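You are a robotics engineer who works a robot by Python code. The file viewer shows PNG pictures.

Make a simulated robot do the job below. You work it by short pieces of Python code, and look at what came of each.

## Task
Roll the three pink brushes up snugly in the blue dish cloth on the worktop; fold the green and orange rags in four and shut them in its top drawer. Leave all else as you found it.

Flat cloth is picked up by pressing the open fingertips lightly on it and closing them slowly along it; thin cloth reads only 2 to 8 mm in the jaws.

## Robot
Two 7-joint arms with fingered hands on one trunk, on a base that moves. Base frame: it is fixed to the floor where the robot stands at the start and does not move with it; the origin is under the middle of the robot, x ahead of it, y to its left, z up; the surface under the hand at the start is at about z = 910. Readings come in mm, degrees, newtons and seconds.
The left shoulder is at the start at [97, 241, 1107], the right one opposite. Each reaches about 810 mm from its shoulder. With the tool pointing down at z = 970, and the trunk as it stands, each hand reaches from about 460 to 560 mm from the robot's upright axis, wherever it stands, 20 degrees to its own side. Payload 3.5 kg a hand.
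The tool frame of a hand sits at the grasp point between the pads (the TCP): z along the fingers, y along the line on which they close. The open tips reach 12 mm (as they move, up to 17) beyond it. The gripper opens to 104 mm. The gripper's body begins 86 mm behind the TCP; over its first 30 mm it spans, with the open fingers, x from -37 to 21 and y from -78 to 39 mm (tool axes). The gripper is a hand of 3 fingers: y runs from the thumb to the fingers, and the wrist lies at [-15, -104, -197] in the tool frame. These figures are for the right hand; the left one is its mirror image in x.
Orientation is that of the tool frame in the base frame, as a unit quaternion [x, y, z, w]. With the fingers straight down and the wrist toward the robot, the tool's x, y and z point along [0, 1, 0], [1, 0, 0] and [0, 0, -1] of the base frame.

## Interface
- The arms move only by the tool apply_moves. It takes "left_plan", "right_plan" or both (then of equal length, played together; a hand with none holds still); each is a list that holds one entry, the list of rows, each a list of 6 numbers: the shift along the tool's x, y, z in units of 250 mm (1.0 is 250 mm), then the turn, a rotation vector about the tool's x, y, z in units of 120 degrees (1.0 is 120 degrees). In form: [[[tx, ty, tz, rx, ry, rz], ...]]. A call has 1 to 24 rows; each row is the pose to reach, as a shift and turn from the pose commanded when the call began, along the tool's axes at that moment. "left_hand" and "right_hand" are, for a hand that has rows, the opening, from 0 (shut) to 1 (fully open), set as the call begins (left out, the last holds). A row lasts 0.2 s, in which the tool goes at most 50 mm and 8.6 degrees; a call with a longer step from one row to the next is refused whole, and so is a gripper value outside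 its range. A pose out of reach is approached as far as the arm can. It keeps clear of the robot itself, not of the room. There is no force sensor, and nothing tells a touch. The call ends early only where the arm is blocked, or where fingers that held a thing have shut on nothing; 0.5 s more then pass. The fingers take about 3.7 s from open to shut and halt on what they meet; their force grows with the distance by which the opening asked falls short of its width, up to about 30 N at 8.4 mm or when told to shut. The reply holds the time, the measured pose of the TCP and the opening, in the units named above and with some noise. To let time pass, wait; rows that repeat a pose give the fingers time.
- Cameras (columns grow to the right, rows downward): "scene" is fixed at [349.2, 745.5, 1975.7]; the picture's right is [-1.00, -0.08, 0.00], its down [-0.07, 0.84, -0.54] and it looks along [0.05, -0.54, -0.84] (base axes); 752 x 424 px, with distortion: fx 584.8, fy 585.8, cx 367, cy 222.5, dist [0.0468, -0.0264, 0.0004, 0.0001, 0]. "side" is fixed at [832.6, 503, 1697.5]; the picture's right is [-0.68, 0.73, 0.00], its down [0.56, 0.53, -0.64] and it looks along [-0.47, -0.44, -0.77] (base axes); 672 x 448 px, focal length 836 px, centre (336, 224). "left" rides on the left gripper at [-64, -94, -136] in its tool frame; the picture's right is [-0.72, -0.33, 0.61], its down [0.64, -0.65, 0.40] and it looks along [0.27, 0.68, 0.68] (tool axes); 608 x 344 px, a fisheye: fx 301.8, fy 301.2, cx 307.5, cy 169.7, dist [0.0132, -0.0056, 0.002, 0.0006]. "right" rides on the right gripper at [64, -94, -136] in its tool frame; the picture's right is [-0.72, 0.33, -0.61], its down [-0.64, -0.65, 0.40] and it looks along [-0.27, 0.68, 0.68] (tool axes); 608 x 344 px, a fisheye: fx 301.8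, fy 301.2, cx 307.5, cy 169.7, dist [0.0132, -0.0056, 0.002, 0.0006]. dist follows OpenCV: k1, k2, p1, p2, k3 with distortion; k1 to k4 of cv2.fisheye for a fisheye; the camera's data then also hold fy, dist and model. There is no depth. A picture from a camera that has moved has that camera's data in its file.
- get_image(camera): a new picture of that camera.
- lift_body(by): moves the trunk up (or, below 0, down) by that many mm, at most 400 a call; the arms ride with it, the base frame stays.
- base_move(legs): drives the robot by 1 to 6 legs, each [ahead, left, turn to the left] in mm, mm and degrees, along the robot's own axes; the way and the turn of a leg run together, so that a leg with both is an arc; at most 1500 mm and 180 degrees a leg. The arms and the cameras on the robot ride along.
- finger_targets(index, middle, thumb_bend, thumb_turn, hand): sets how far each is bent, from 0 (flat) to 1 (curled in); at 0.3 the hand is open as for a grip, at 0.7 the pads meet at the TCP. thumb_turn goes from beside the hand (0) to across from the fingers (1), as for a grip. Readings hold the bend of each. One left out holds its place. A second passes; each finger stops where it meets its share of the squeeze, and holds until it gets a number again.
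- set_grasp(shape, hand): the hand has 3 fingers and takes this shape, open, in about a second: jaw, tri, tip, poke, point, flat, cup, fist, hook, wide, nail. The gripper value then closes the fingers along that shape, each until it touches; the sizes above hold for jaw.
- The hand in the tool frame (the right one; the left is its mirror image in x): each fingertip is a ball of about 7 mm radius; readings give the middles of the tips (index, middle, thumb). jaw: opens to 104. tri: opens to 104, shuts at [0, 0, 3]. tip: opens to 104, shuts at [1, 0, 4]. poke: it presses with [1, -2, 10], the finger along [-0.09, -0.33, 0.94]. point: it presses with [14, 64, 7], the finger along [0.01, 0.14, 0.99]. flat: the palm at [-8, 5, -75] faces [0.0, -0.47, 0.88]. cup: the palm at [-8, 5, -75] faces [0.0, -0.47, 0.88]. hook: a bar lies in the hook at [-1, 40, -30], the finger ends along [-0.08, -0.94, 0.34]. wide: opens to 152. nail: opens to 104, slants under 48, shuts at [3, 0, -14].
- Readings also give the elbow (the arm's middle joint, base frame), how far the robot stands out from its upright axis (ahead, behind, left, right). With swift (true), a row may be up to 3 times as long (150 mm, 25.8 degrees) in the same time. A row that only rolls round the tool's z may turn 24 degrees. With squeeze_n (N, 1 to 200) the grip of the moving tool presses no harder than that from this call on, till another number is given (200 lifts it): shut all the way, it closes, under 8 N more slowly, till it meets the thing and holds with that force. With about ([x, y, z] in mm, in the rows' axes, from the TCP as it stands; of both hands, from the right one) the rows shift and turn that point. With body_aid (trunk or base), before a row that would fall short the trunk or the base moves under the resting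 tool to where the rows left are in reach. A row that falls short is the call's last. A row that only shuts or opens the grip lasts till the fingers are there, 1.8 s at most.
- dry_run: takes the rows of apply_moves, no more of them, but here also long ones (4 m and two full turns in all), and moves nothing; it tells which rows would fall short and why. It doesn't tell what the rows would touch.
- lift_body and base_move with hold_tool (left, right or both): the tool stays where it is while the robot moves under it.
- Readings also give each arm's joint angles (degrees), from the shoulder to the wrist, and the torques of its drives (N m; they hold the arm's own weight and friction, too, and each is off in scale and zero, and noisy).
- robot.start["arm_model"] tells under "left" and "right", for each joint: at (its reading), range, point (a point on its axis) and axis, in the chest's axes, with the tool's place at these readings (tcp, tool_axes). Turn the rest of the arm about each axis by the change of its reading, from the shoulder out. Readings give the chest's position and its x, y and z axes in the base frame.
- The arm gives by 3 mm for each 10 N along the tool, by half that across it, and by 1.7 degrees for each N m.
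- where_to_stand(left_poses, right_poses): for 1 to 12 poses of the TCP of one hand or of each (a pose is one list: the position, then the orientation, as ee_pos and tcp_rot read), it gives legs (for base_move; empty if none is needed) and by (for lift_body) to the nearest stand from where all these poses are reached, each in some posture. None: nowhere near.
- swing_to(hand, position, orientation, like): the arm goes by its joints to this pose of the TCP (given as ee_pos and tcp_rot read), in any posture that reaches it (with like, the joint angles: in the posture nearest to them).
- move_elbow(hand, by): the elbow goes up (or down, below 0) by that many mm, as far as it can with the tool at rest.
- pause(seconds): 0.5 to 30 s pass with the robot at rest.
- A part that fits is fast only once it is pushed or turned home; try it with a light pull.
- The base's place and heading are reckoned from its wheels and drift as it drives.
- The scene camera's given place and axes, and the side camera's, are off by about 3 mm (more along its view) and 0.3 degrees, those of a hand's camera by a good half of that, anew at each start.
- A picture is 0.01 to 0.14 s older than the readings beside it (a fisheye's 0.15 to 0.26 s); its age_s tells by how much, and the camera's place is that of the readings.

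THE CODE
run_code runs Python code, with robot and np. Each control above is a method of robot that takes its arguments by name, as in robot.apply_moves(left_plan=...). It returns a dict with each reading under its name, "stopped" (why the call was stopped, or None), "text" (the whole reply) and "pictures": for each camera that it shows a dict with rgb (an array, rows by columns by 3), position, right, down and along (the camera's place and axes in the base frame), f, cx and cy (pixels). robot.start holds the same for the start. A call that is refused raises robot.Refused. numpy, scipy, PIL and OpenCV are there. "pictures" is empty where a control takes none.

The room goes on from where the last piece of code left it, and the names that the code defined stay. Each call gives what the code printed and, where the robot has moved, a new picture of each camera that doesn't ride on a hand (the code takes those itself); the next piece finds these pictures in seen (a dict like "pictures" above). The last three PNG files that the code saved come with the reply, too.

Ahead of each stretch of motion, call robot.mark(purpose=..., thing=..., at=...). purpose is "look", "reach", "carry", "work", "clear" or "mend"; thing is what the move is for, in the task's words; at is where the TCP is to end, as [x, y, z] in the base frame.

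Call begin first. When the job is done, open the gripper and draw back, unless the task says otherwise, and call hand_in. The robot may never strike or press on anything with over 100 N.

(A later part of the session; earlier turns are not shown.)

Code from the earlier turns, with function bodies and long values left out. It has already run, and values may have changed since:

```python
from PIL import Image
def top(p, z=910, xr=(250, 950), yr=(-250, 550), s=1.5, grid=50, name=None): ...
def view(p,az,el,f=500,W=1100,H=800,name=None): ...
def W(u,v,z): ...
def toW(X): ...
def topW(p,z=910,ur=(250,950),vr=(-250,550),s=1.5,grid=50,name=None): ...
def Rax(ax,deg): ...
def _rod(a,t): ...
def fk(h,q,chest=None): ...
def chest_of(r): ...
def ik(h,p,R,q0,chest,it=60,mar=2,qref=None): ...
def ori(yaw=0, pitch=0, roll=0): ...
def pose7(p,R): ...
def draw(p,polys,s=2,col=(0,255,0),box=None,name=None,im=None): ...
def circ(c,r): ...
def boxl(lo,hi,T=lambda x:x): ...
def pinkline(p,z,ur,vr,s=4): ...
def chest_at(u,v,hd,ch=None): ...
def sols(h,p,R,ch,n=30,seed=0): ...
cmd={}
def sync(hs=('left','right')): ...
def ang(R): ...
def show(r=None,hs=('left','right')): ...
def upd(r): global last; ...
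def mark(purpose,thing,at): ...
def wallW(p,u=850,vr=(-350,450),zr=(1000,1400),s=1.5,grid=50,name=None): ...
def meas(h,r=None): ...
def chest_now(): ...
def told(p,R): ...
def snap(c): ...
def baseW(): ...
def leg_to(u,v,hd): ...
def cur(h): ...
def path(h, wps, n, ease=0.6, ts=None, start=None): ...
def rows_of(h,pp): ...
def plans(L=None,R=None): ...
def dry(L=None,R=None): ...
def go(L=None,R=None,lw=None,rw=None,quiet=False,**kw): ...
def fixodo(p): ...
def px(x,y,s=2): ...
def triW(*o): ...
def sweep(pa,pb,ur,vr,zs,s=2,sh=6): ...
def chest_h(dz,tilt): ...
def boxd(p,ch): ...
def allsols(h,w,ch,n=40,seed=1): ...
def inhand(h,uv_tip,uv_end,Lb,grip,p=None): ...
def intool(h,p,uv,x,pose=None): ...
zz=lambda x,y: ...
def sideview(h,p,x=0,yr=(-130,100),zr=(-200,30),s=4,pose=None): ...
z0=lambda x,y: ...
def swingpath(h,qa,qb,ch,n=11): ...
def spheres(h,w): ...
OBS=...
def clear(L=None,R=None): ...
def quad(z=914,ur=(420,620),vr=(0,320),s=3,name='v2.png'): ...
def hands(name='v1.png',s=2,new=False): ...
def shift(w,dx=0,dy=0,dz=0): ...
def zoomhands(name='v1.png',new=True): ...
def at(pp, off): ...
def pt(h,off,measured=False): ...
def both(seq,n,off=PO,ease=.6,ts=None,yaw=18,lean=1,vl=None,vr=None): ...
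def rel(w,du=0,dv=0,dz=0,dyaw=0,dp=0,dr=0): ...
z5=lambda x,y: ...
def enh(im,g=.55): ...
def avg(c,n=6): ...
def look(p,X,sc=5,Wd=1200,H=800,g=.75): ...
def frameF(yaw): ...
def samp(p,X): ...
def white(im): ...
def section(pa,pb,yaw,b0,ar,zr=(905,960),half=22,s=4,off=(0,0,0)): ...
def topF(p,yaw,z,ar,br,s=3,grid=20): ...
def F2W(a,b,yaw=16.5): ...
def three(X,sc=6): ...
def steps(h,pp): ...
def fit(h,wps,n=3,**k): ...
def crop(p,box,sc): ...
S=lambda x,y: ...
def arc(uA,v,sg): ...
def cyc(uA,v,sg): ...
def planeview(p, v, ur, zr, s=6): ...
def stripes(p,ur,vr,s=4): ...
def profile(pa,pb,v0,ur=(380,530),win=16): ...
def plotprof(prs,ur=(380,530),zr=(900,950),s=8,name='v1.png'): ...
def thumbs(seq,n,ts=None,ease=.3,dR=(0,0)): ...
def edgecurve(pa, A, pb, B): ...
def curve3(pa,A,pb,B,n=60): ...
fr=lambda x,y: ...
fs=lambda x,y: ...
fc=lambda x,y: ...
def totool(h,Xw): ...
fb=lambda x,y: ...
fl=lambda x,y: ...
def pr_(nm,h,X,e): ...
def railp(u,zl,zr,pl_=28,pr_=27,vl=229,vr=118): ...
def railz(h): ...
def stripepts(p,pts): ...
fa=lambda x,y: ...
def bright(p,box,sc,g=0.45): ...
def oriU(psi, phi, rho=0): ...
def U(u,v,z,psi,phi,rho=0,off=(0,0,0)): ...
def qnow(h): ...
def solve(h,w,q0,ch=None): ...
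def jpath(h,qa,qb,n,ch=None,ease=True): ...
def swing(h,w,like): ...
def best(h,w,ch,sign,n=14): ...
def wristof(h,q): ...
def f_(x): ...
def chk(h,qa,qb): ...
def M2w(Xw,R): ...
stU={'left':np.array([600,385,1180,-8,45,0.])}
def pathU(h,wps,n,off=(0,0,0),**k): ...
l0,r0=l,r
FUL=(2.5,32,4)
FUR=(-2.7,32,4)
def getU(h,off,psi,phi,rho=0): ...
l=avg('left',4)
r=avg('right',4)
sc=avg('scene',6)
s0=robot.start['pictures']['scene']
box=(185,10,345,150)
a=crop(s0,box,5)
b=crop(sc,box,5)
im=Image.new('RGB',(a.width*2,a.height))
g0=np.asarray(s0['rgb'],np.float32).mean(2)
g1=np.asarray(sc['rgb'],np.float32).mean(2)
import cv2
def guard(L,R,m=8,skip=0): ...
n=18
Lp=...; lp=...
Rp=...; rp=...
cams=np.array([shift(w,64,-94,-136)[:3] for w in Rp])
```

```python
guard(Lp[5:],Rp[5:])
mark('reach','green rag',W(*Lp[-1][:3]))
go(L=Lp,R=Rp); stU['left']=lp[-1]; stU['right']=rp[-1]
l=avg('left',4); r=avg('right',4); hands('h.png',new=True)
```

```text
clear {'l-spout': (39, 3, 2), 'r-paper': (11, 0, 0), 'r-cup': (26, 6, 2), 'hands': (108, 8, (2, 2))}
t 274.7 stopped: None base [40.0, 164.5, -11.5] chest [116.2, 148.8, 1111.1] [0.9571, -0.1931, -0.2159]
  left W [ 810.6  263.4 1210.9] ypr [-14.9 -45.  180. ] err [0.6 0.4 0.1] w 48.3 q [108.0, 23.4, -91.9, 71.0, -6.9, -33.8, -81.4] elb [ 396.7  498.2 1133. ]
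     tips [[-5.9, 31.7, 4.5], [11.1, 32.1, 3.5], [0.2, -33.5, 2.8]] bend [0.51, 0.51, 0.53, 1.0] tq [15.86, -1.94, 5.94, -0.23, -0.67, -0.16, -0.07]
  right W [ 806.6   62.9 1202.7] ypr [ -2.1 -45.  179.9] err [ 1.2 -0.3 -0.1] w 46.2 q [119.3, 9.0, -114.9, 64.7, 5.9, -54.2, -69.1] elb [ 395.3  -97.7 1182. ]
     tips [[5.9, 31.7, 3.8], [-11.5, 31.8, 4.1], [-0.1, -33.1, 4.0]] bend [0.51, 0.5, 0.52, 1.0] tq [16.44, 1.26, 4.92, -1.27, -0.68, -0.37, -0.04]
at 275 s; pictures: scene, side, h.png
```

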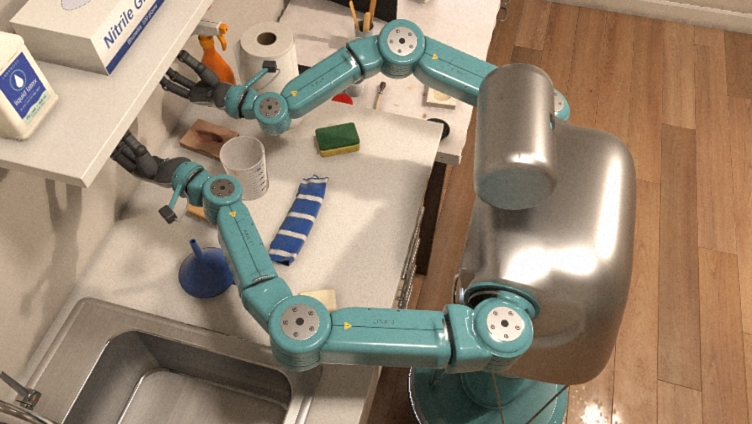

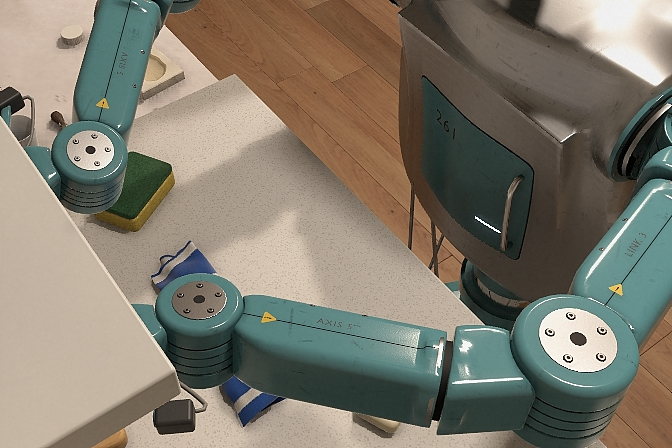

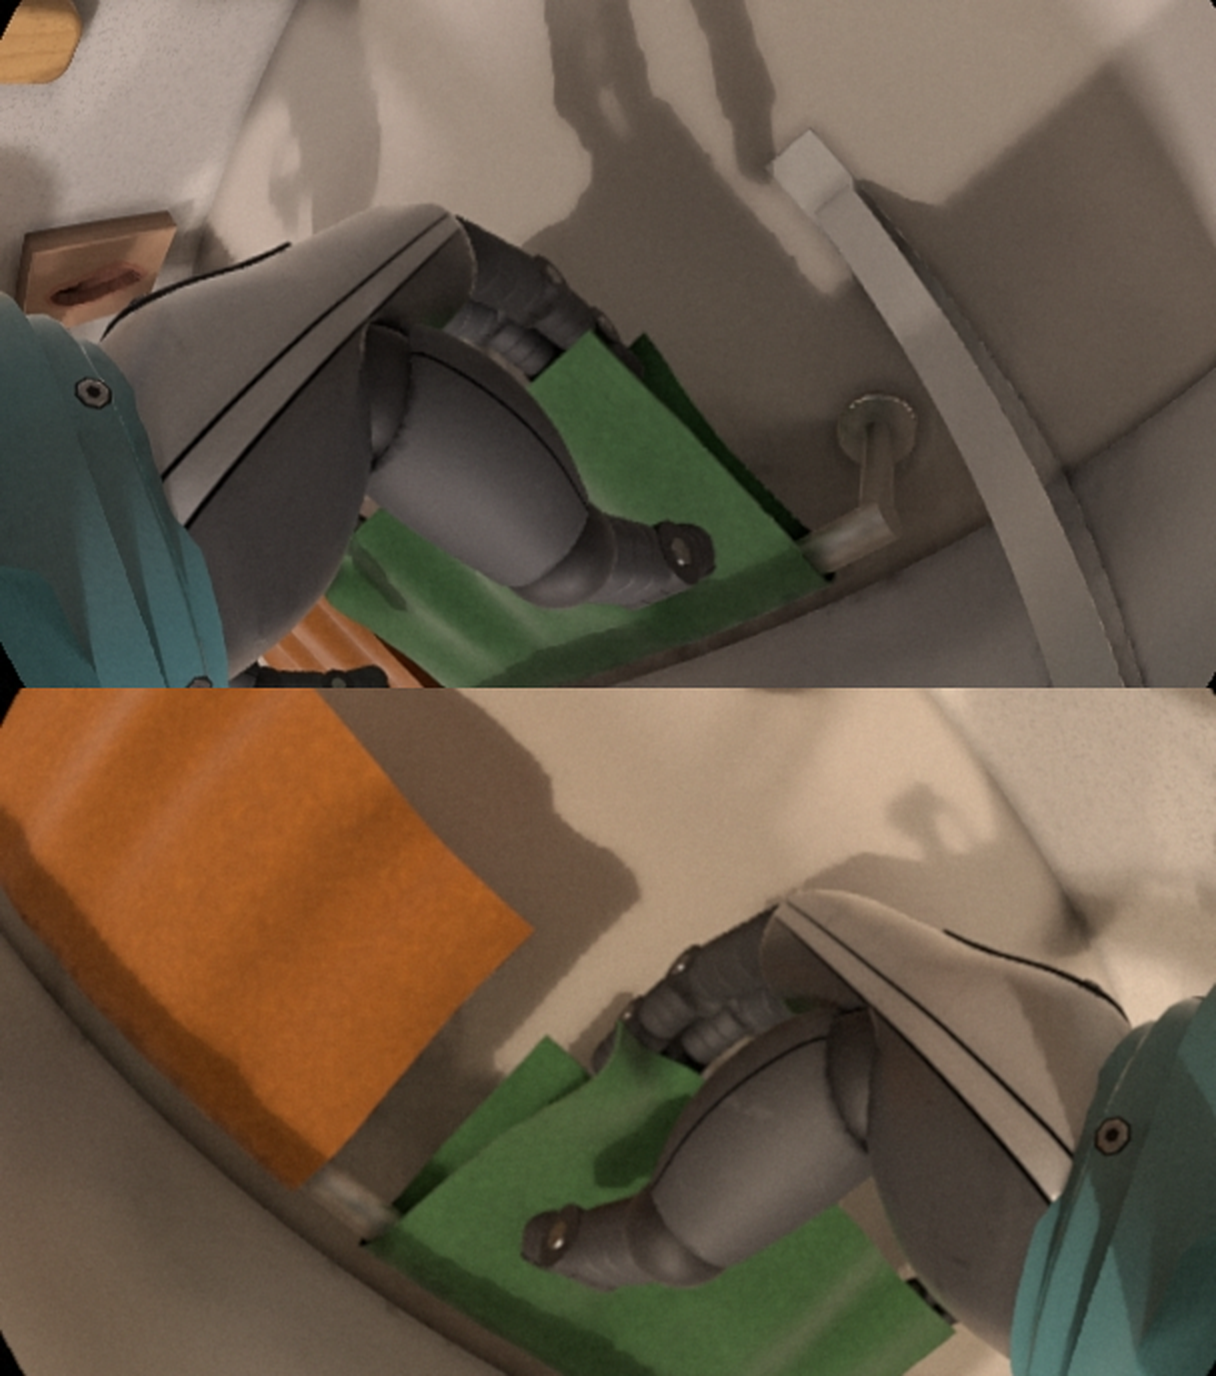

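```python
def closeU(sL,sR,offL,offR,du=-6,dz=1,n=11,m=9):
    Lp=[];Rp=[]
    for i in range(1,n+1):
        t=min(1,i/m)
        for s_,off,out in [(sL,offL,Lp),(sR,offR,Rp)]:
            p_=s_+np.array([du*t,0,dz*t,0,0,0]); o=np.array(off,float); o[1]+=(3.5-o[1])*t
            out.append(U(*p_,off=o))
    return np.array(Lp),np.array(Rp)
Lp,Rp=closeU(stU['left'],stU['right'],FUL,FUR)
guard(Lp,Rp)
go(L=Lp,R=Rp,lw=0,rw=0,squeeze_n=14)
l=avg('left',4); r=avg('right',4); hands('h.png',new=True)
```

```text
clear {'r-cup': (36, 10, 2), 'r-paper': (38, 8, 0), 'hands': (104, 10, (2, 2))}
t 277.5 stopped: None base [40.0, 164.5, -11.5] chest [116.2, 148.8, 1111.1] [0.9571, -0.193, -0.2159]
  left W [ 824.1  257.7 1191.2] ypr [-14.9 -45.  179.8] err [ 0.6 -0.1 -0.4] w 0.0 q [104.9, 20.5, -90.6, 65.5, -11.5, -31.4, -78.9] elb [ 401.5  483.8 1119. ]
     tips [[-7.3, 0.8, 4.0], [11.5, 1.8, 3.9], [1.2, -9.4, 3.7]] bend [0.7, 0.71, 0.7, 1.0] tq [16.71, -1.85, 5.48, 0.28, -0.55, -0.25, -0.11]
  right W [ 820.1   62.5 1183.4] ypr [ -2.1 -45.  179.9] err [ 0.4 -0.  -0.2] w 0.0 q [116.0, 7.1, -115.2, 59.2, 3.3, -51.7, -67.4] elb [ 400.5  -87.5 1166. ]
     tips [[4.7, 2.6, 3.6], [-10.1, 2.9, 5.3], [-2.4, -6.0, 3.8]] bend [0.7, 0.71, 0.7, 1.0] tq [16.84, 0.56, 4.47, -1.47, -0.64, -0.36, -0.05]
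at 278 s; pictures: scene, side, h.png
```

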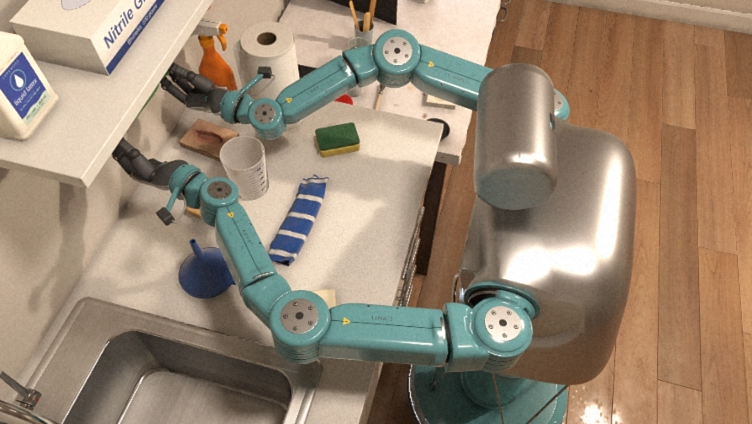

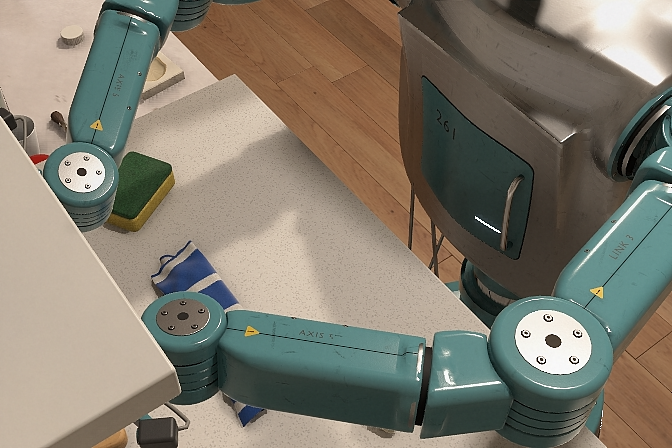

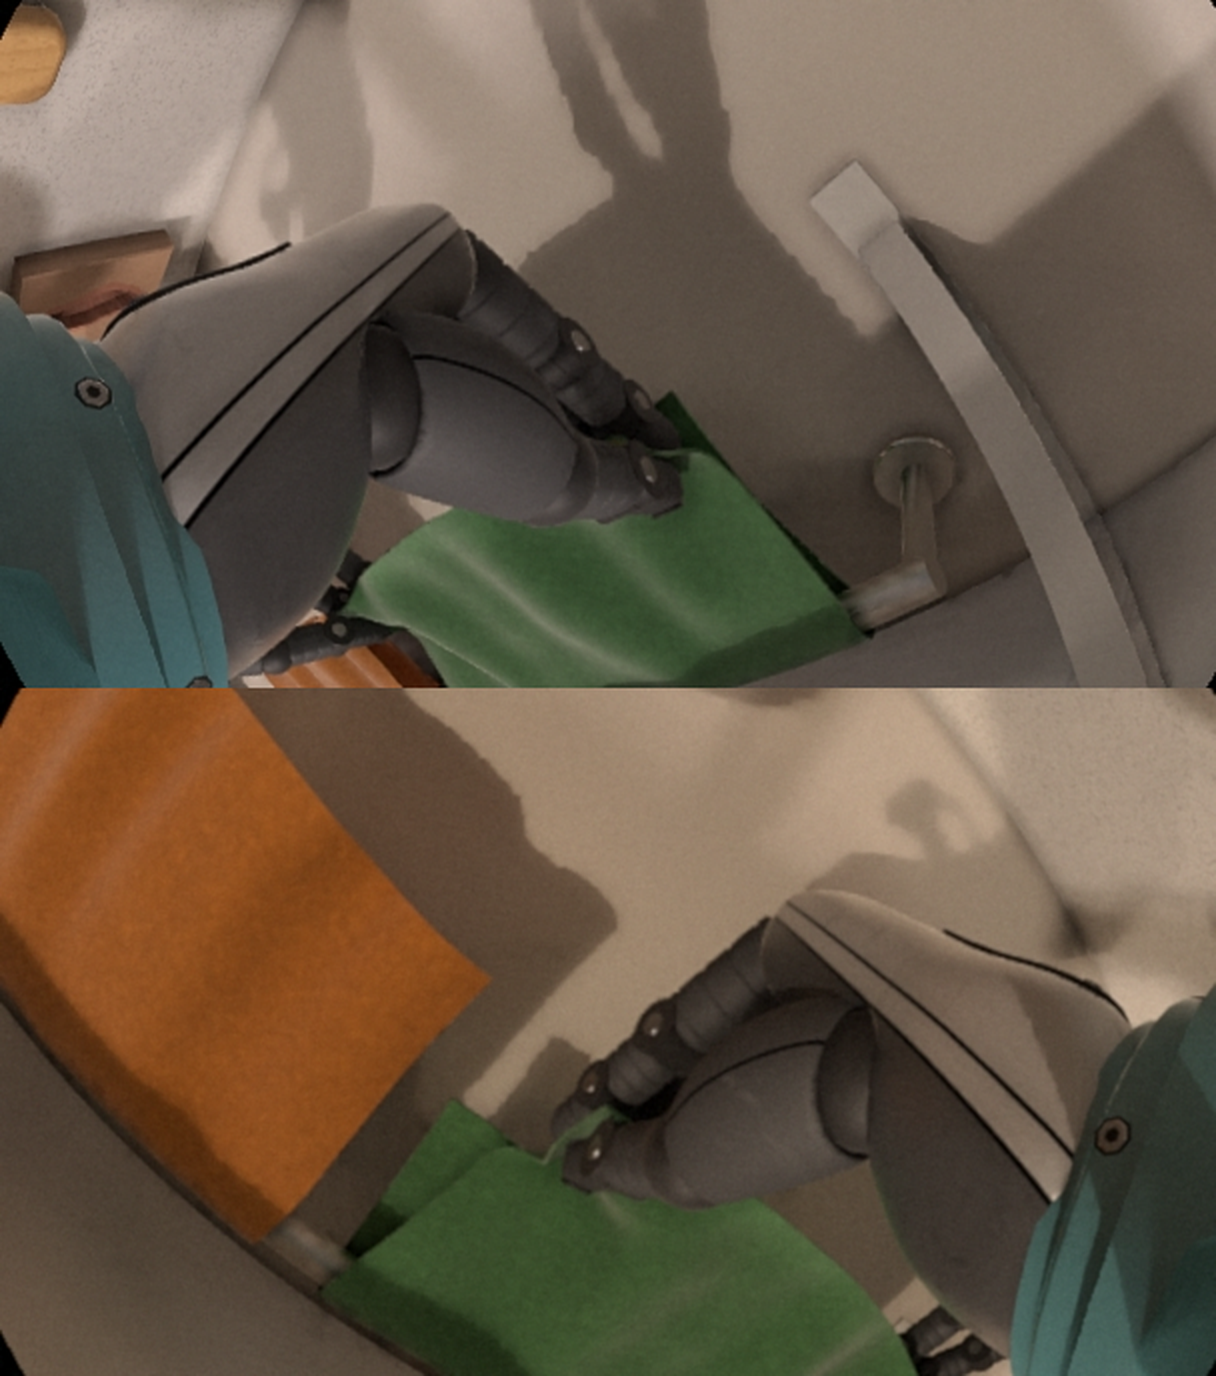

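```python
PU=(0,-2,4)
stU['left']=getU('left',PU,-15,45); stU['right']=getU('right',PU,-2,45); print(stU)
vl,vr=stU['left'][1],stU['right'][1]
n=12
lp,Lp=pathU('left',[(790,vl+2,1213,-14,42,0),(745,vl+5,1256,-12,35,0),(705,vl+8,1290,-10,28,0)],n,off=PU)
rp,Rp=pathU('right',[(788,vr+1,1208,0,42,0),(745,vr+4,1255,5,35,0),(705,vr+7,1290,10,28,0)],n,off=PU)
guard(Lp,Rp); t=dry(Lp,Rp); assert 'every row' in t['text']
mark('carry','green rag',W(500,260,1290))
go(L=Lp,R=Rp); stU['left']=lp[-1]; stU['right']=rp[-1]
hands('h.png',new=True)
```

```text
{'left': array([ 824.9,  257.4, 1195.9,  -15. ,   45. ,    0. ]), 'right': array([ 821. ,   62.4, 1187.9,   -2. ,   45. ,    0. ])}
clear {'hands': (105, 0, (2, 2))}
DRY: every row is in reach
left fingertips at the last pose, as now bent (base frame): [[749.0, 141.0, 1287.0], [744.0, 125.0, 1288.0], [743.0, 136.0, 1296.0]]
right fingertips at the last pose, as now bent (base frame): [[712.0, -61.0, 1285.0], [713.0, -47.0, 1286.0], [708.0, -55.0, 1293.0]]
t 281.2 stopped: None base [40.0, 164.5, -11.5] chest [115.8, 149.0, 1112.5] [0.9574, -0.1931, -0.2145]
  left W [ 702.7  265.6 1285.6] ypr [  -9.7  -62.1 -179.4] err [ 0.3 -0.3 -0.8] w 0.0 q [132.4, 31.3, -96.4, 96.5, 41.5, -57.6, -103.9] elb [ 346.4  537.4 1242. ]
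     tips [[-6.9, -0.3, 2.9], [9.8, -0.3, 3.6], [0.2, -8.8, 4.1]] bend [0.71, 0.71, 0.7, 1.0] tq [12.73, -1.97, 5.68, -2.14, -0.84, 0.19, -0.12]
  right W [ 703.    68.5 1286.4] ypr [  9.9 -62.1 179.9] err [ 0.6 -0.4  0. ] w 0.0 q [142.4, 25.4, -110.3, 94.0, 44.8, -50.6, -93.9] elb [ 325.5 -180.2 1283. ]
     tips [[2.6, 2.4, 4.8], [-10.2, 2.5, 4.6], [-1.4, -7.1, 4.3]] bend [0.7, 0.71, 0.7, 1.0] tq [13.29, -0.21, 4.98, -2.6, -0.58, -0.03, -0.07]
at 281 s; pictures: scene, side, h.png
```

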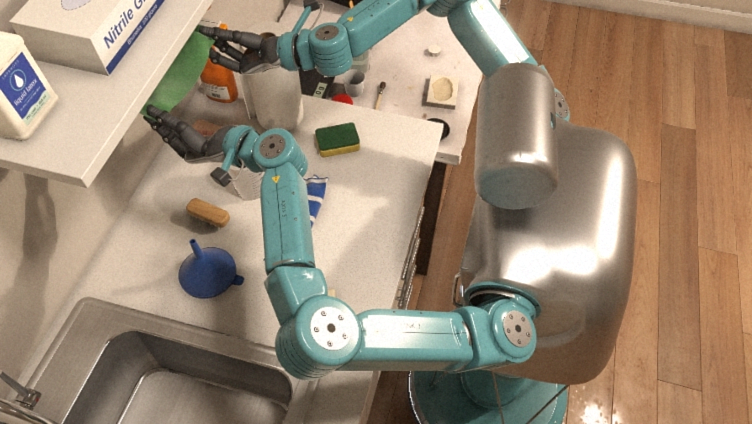

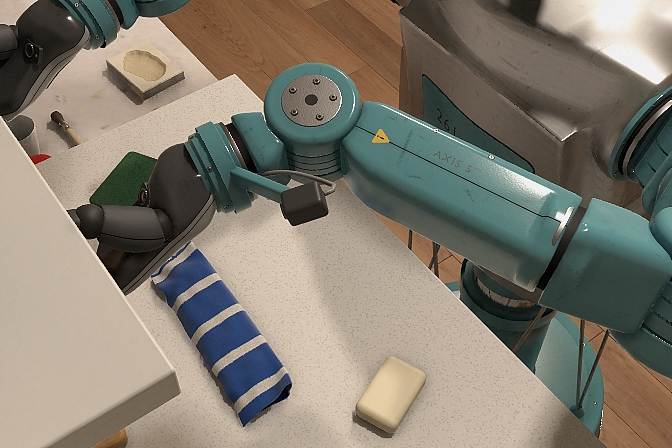

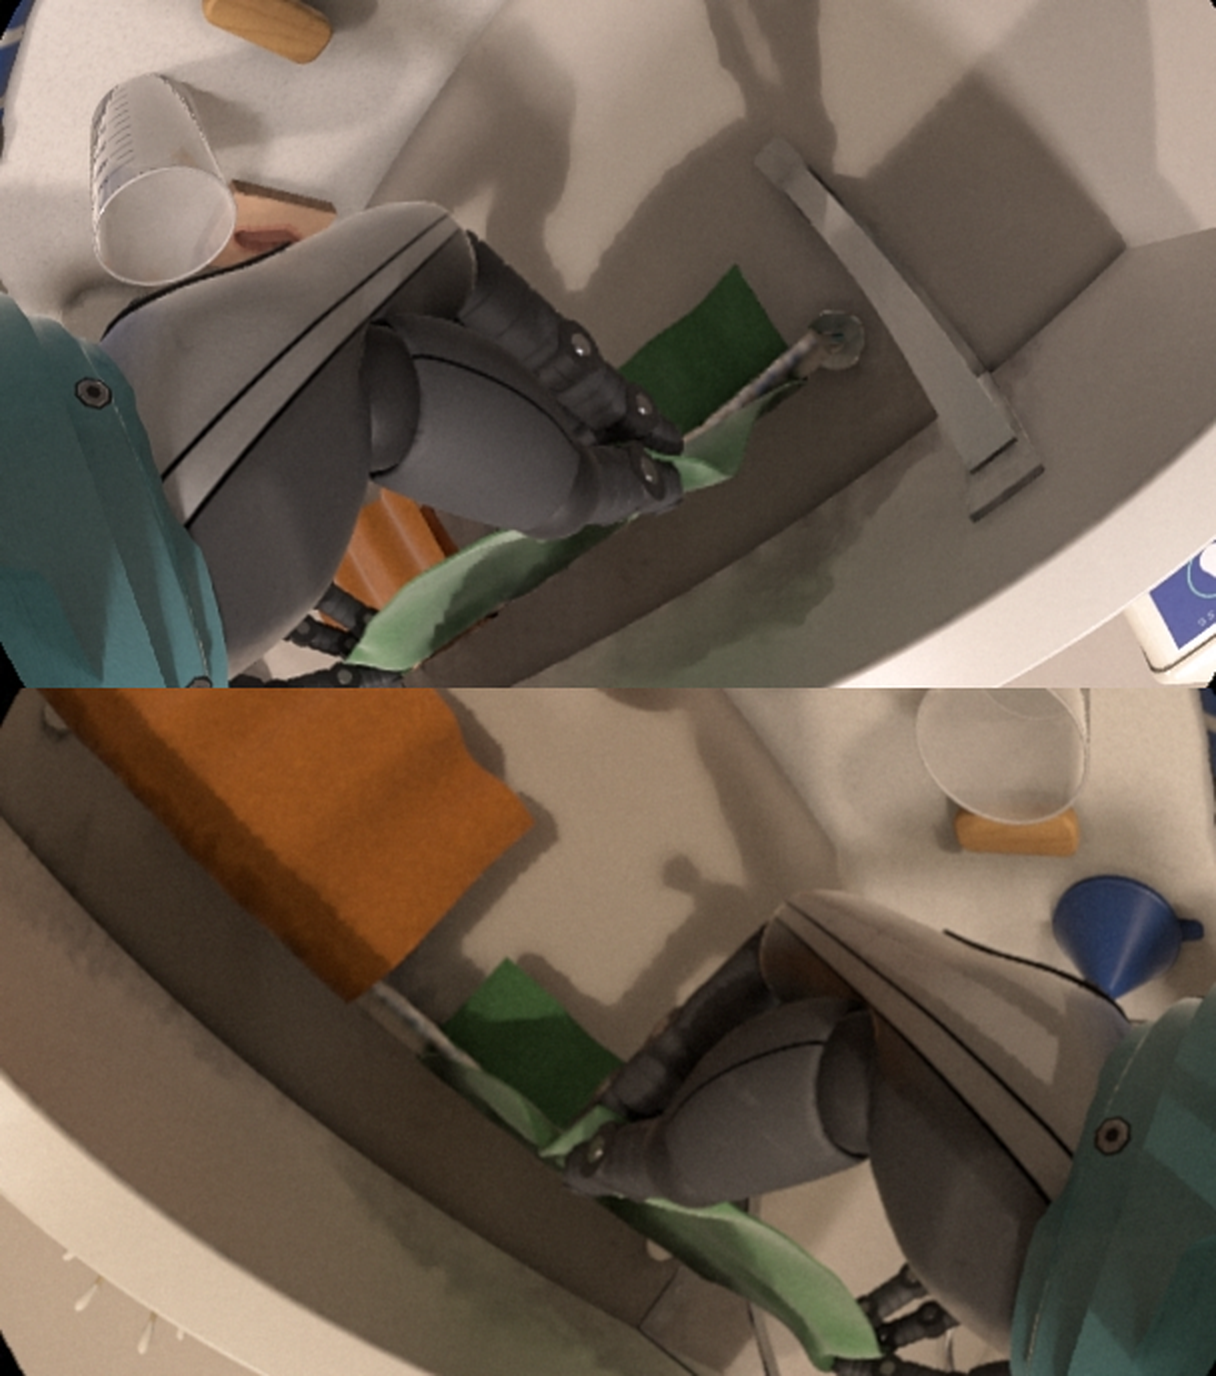

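```python
upd(robot.base_move(legs=[[-190,0,0]])); sync(); show(); print(baseW())
hands('h.png',new=True)
```

```text
t 284.1 stopped: None base [-149.3, 201.5, -11.6] chest [-77.4, 187.9, 1112.6] [0.9566, -0.198, -0.2138]
  left W [ 506.3  264.6 1286.4] ypr [  -9.9  -62.  -179.3] err [0. 0. 0.] w 0.0 q [132.4, 31.3, -96.4, 96.5, 41.4, -57.6, -103.8] elb [ 152.7  539.2 1242. ]
     tips [[-6.9, -0.3, 2.9], [9.8, -0.3, 3.6], [0.2, -8.8, 4.1]] bend [0.71, 0.71, 0.7, 1.0] tq [12.64, -2.25, 5.59, -1.78, -0.83, 0.11, -0.06]
  right W [ 505.3   67.8 1286.9] ypr [  9.6 -62.  179.8] err [0. 0. 0.] w 0.0 q [142.4, 25.3, -110.3, 94.0, 44.9, -50.7, -93.9] elb [ 127.7 -178.2 1283. ]
     tips [[2.6, 2.4, 4.8], [-10.2, 2.5, 4.6], [-1.4, -7.1, 4.3]] bend [0.7, 0.71, 0.7, 1.0] tq [12.72, -0.11, 5.43, -2.18, -0.67, 0.05, 0.01]
[-186.9  163.    -0.8]
at 284 s; pictures: scene, side, h.png
```

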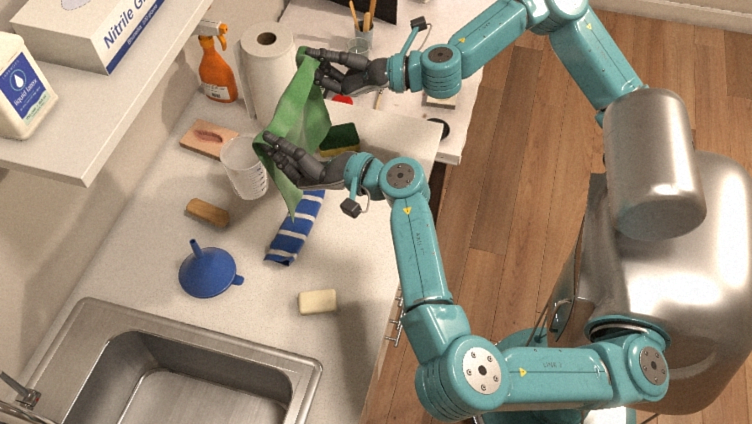

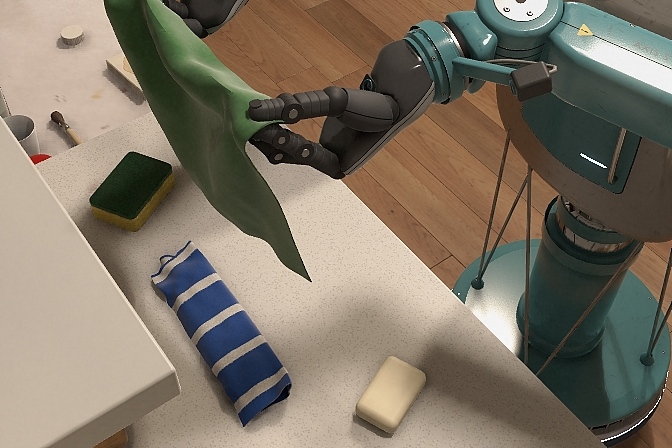

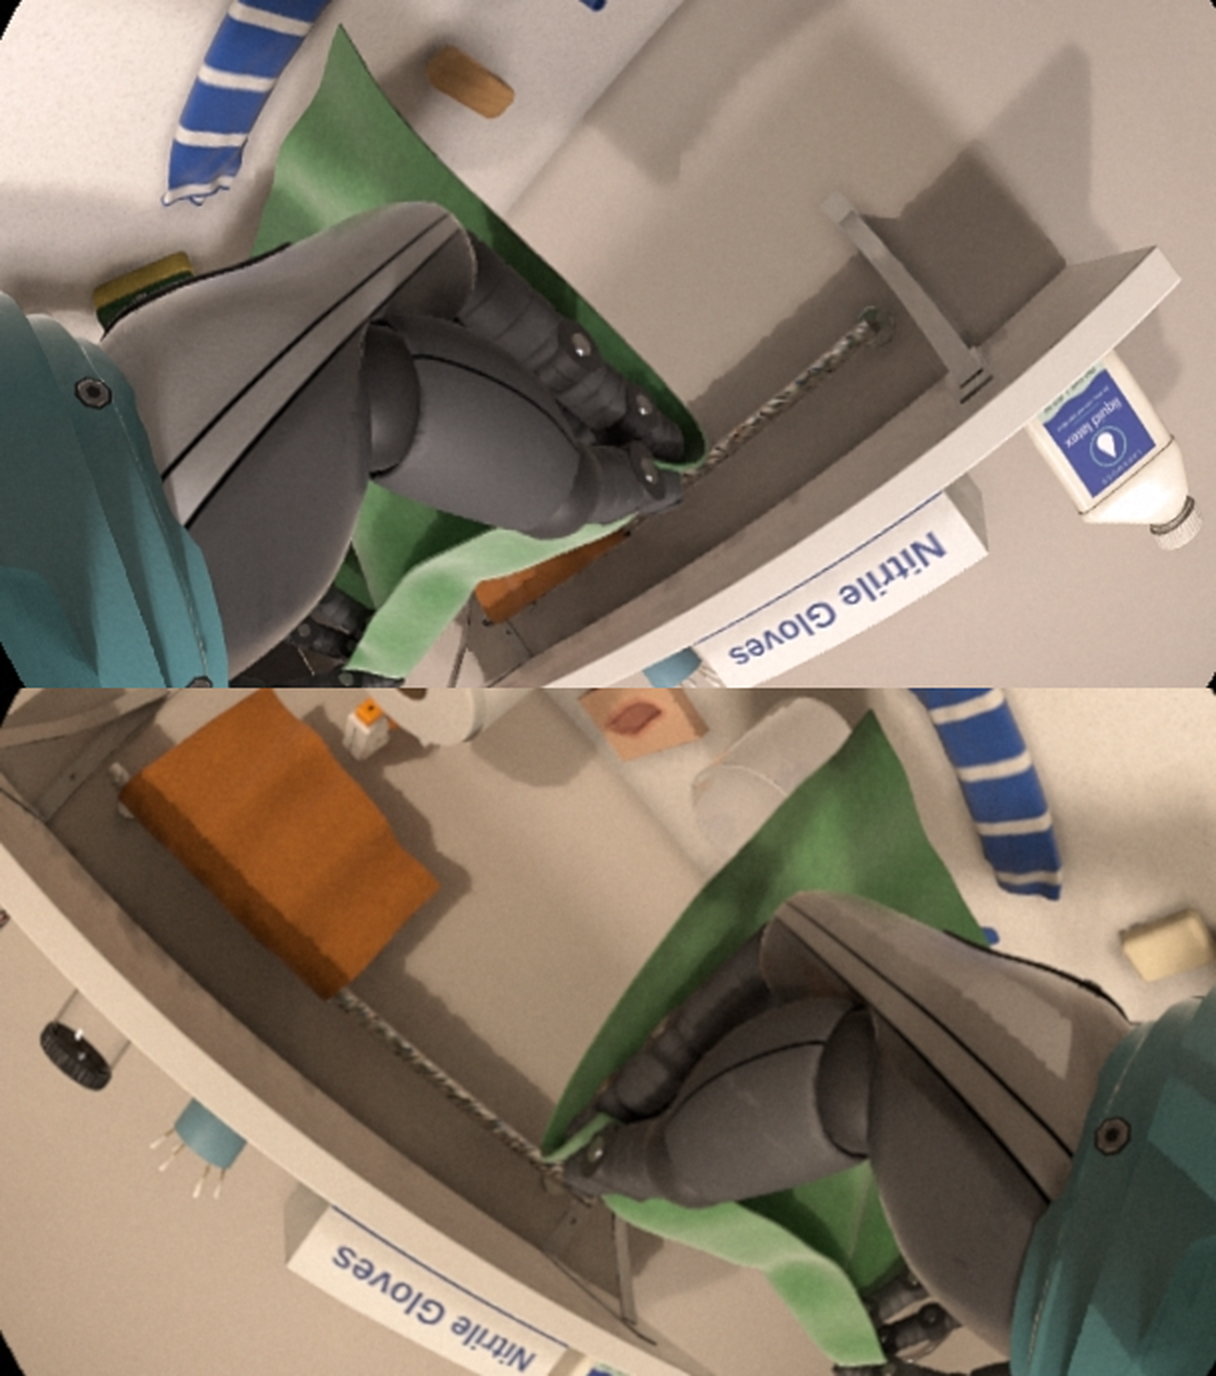

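```python
l=avg('left',4); r=avg('right',4); sd=avg('side',4); sc=avg('scene',4)
print('bottom L',triW((l,px(340,24)),(sd,(310.5,281)),(sc,(293,219))), triW((sd,(310.5,281)),(sc,(293,219))))
print('bottom R',triW((r,px(872,712-688)),(sc,(331,128))))
print('roll corner L cam',triW((l,px(165,203)),(sd,(190.5,240.5))))
print('hem'); 
E=curve3(l,[px(*a) for a in [(580,550),(530,567),(478,582),(455,612),(430,650),(410,672)]],r,[px(a,b-688) for a,b in [(845,1358),(810,1330),(780,1292),(765,1270),(720,1252),(660,1228),(625,1210)]])
print(pt('left',PU),pt('right',PU))
quad(922,(440,630),(30,320))
```

```text
bottom L (array([ 484.2,  280.6, 1090. ]), [4.0, 2.8, 6.3]) (array([ 486. ,  283.4, 1097. ]), [4.0, 4.0])
bottom R (array([ 488.1,   48. , 1090. ]), [0.5, 0.5])
roll corner L cam (array([499.4,  51.9, 924.5]), [0.2, 0.2])
hem
[289.8 274.8] [ 588.6  152.8 1291.1] [1.1, 1.1] 59
[264.8 283.2] [ 501.1  206.8 1291.8] [0.0, 0.0] 10
[238.8 290.8] [ 513.2  164.  1283.1] [0.0, 0.0] 29
[227.2 305.8] [ 490.3  170.9 1289.9] [0.0, 0.0] 16
[214.8 324.8] [ 515.   101.3 1294.5] [0.0, 0.0] 57
[204.8 335.8] [ 505.2   90.1 1297.2] [1.4, 1.4] 59
[ 508.9  264.1 1290.    -9.9  -62.  -179.3] [ 507.8   68.2 1290.5    9.6  -62.   179.8]
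at 287 s; pictures: v2.png
```

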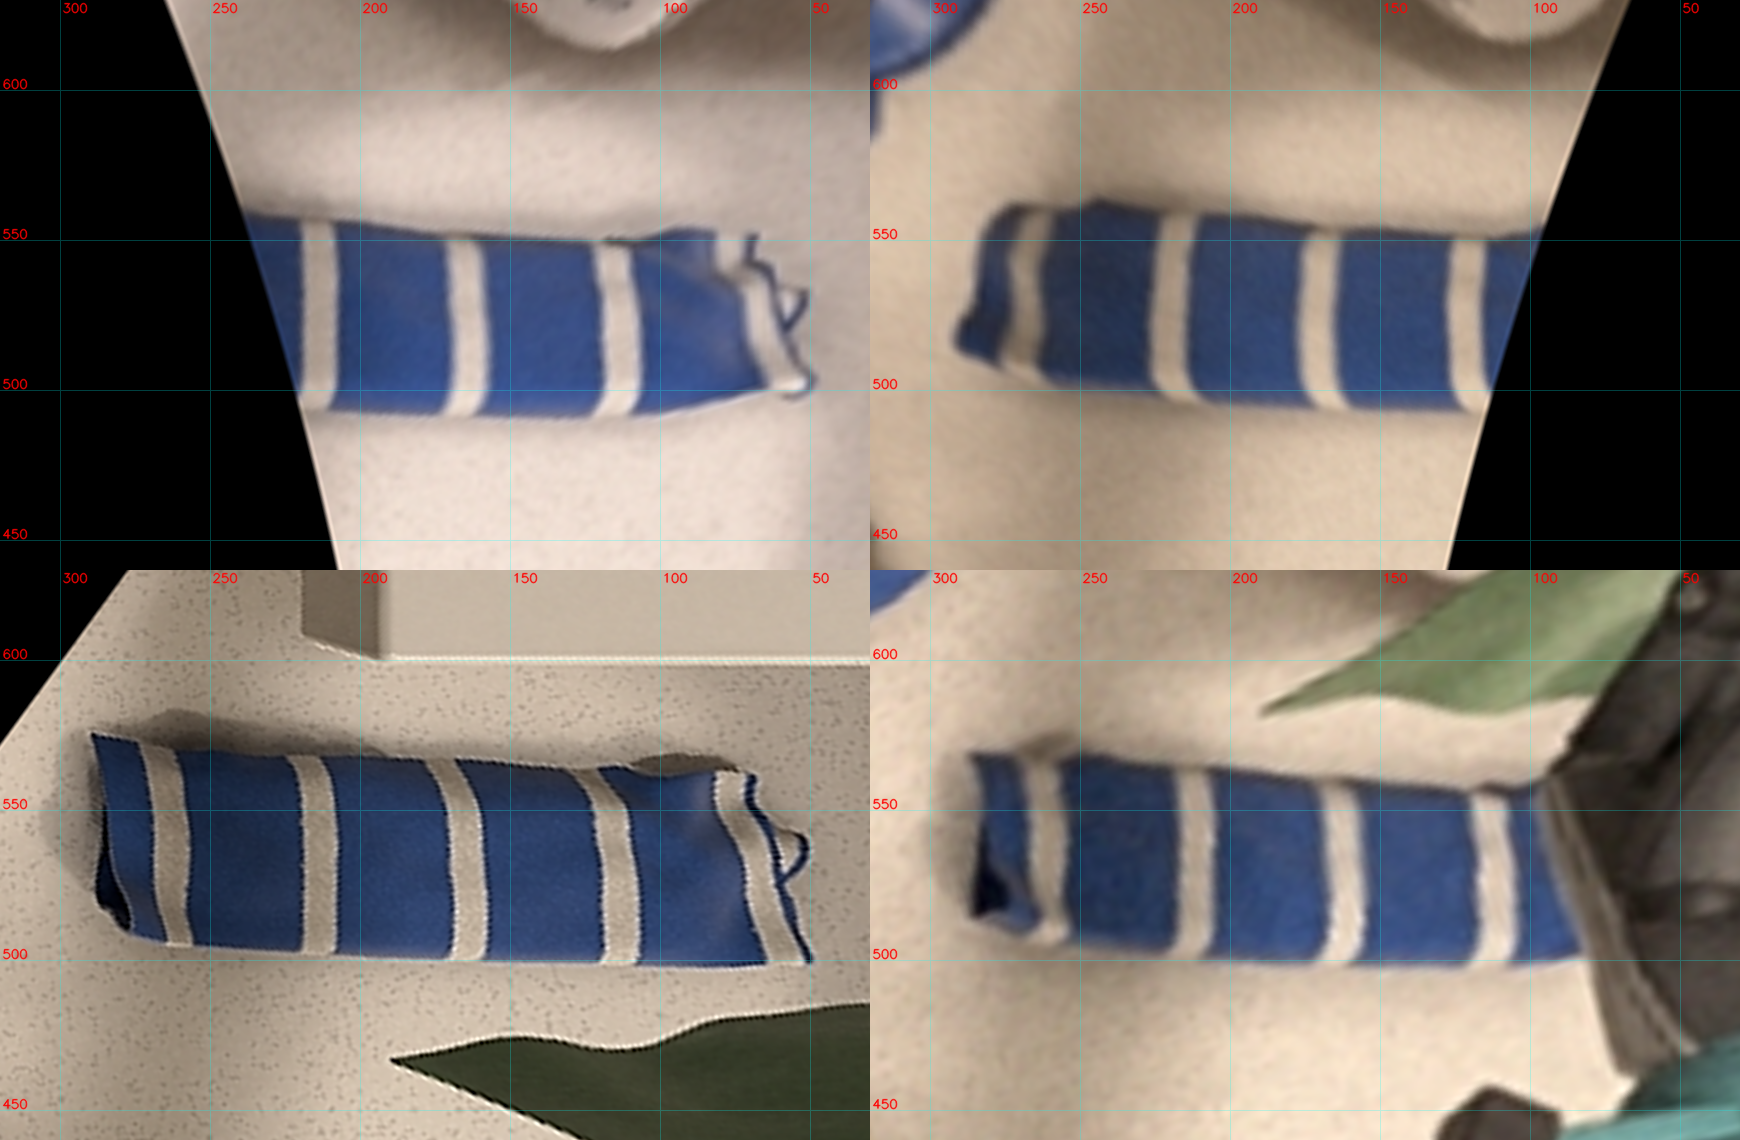

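```python
print(OBS)
show()
sc=snap('scene'); sd=snap('side')
from PIL import Image
Image.fromarray(sc['rgb']).resize((1504,848),Image.LANCZOS).save('a.png')
Image.fromarray(sd['rgb']).resize((1344,896),Image.LANCZOS).save('b.png')
hands('h.png',new=True)
```

```text
[('cup', 667, 110, 47, 1029), ('paper', 678, -110, 60, 1140), ('spray', 835, -128, 0, 1146), ('funnel', 672, 339, 58, 925), ('funnel2', 670, 339, 30, 965), ('spout', 668, 340, 10, 1041), ('soap', 433, 342, 45, 937), ('sponge', 522, -62, 55, 940), ('nailbr', 735, 207, 50, 948)]
t 284.1 stopped: None base [-149.3, 201.5, -11.6] chest [-77.4, 187.9, 1112.6] [0.9566, -0.198, -0.2138]
  left W [ 506.3  264.6 1286.4] ypr [  -9.9  -62.  -179.3] err [0. 0. 0.] w 0.0 q [132.4, 31.3, -96.4, 96.5, 41.4, -57.6, -103.8] elb [ 152.7  539.2 1242. ]
     tips [[-6.9, -0.3, 2.9], [9.8, -0.3, 3.6], [0.2, -8.8, 4.1]] bend [0.71, 0.71, 0.7, 1.0] tq [12.64, -2.25, 5.59, -1.78, -0.83, 0.11, -0.06]
  right W [ 505.3   67.8 1286.9] ypr [  9.6 -62.  179.8] err [0. 0. 0.] w 0.0 q [142.4, 25.3, -110.3, 94.0, 44.9, -50.7, -93.9] elb [ 127.7 -178.2 1283. ]
     tips [[2.6, 2.4, 4.8], [-10.2, 2.5, 4.6], [-1.4, -7.1, 4.3]] bend [0.7, 0.71, 0.7, 1.0] tq [12.72, -0.11, 5.43, -2.18, -0.67, 0.05, 0.01]
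at 287 s; pictures: a.png, b.png, h.png
```

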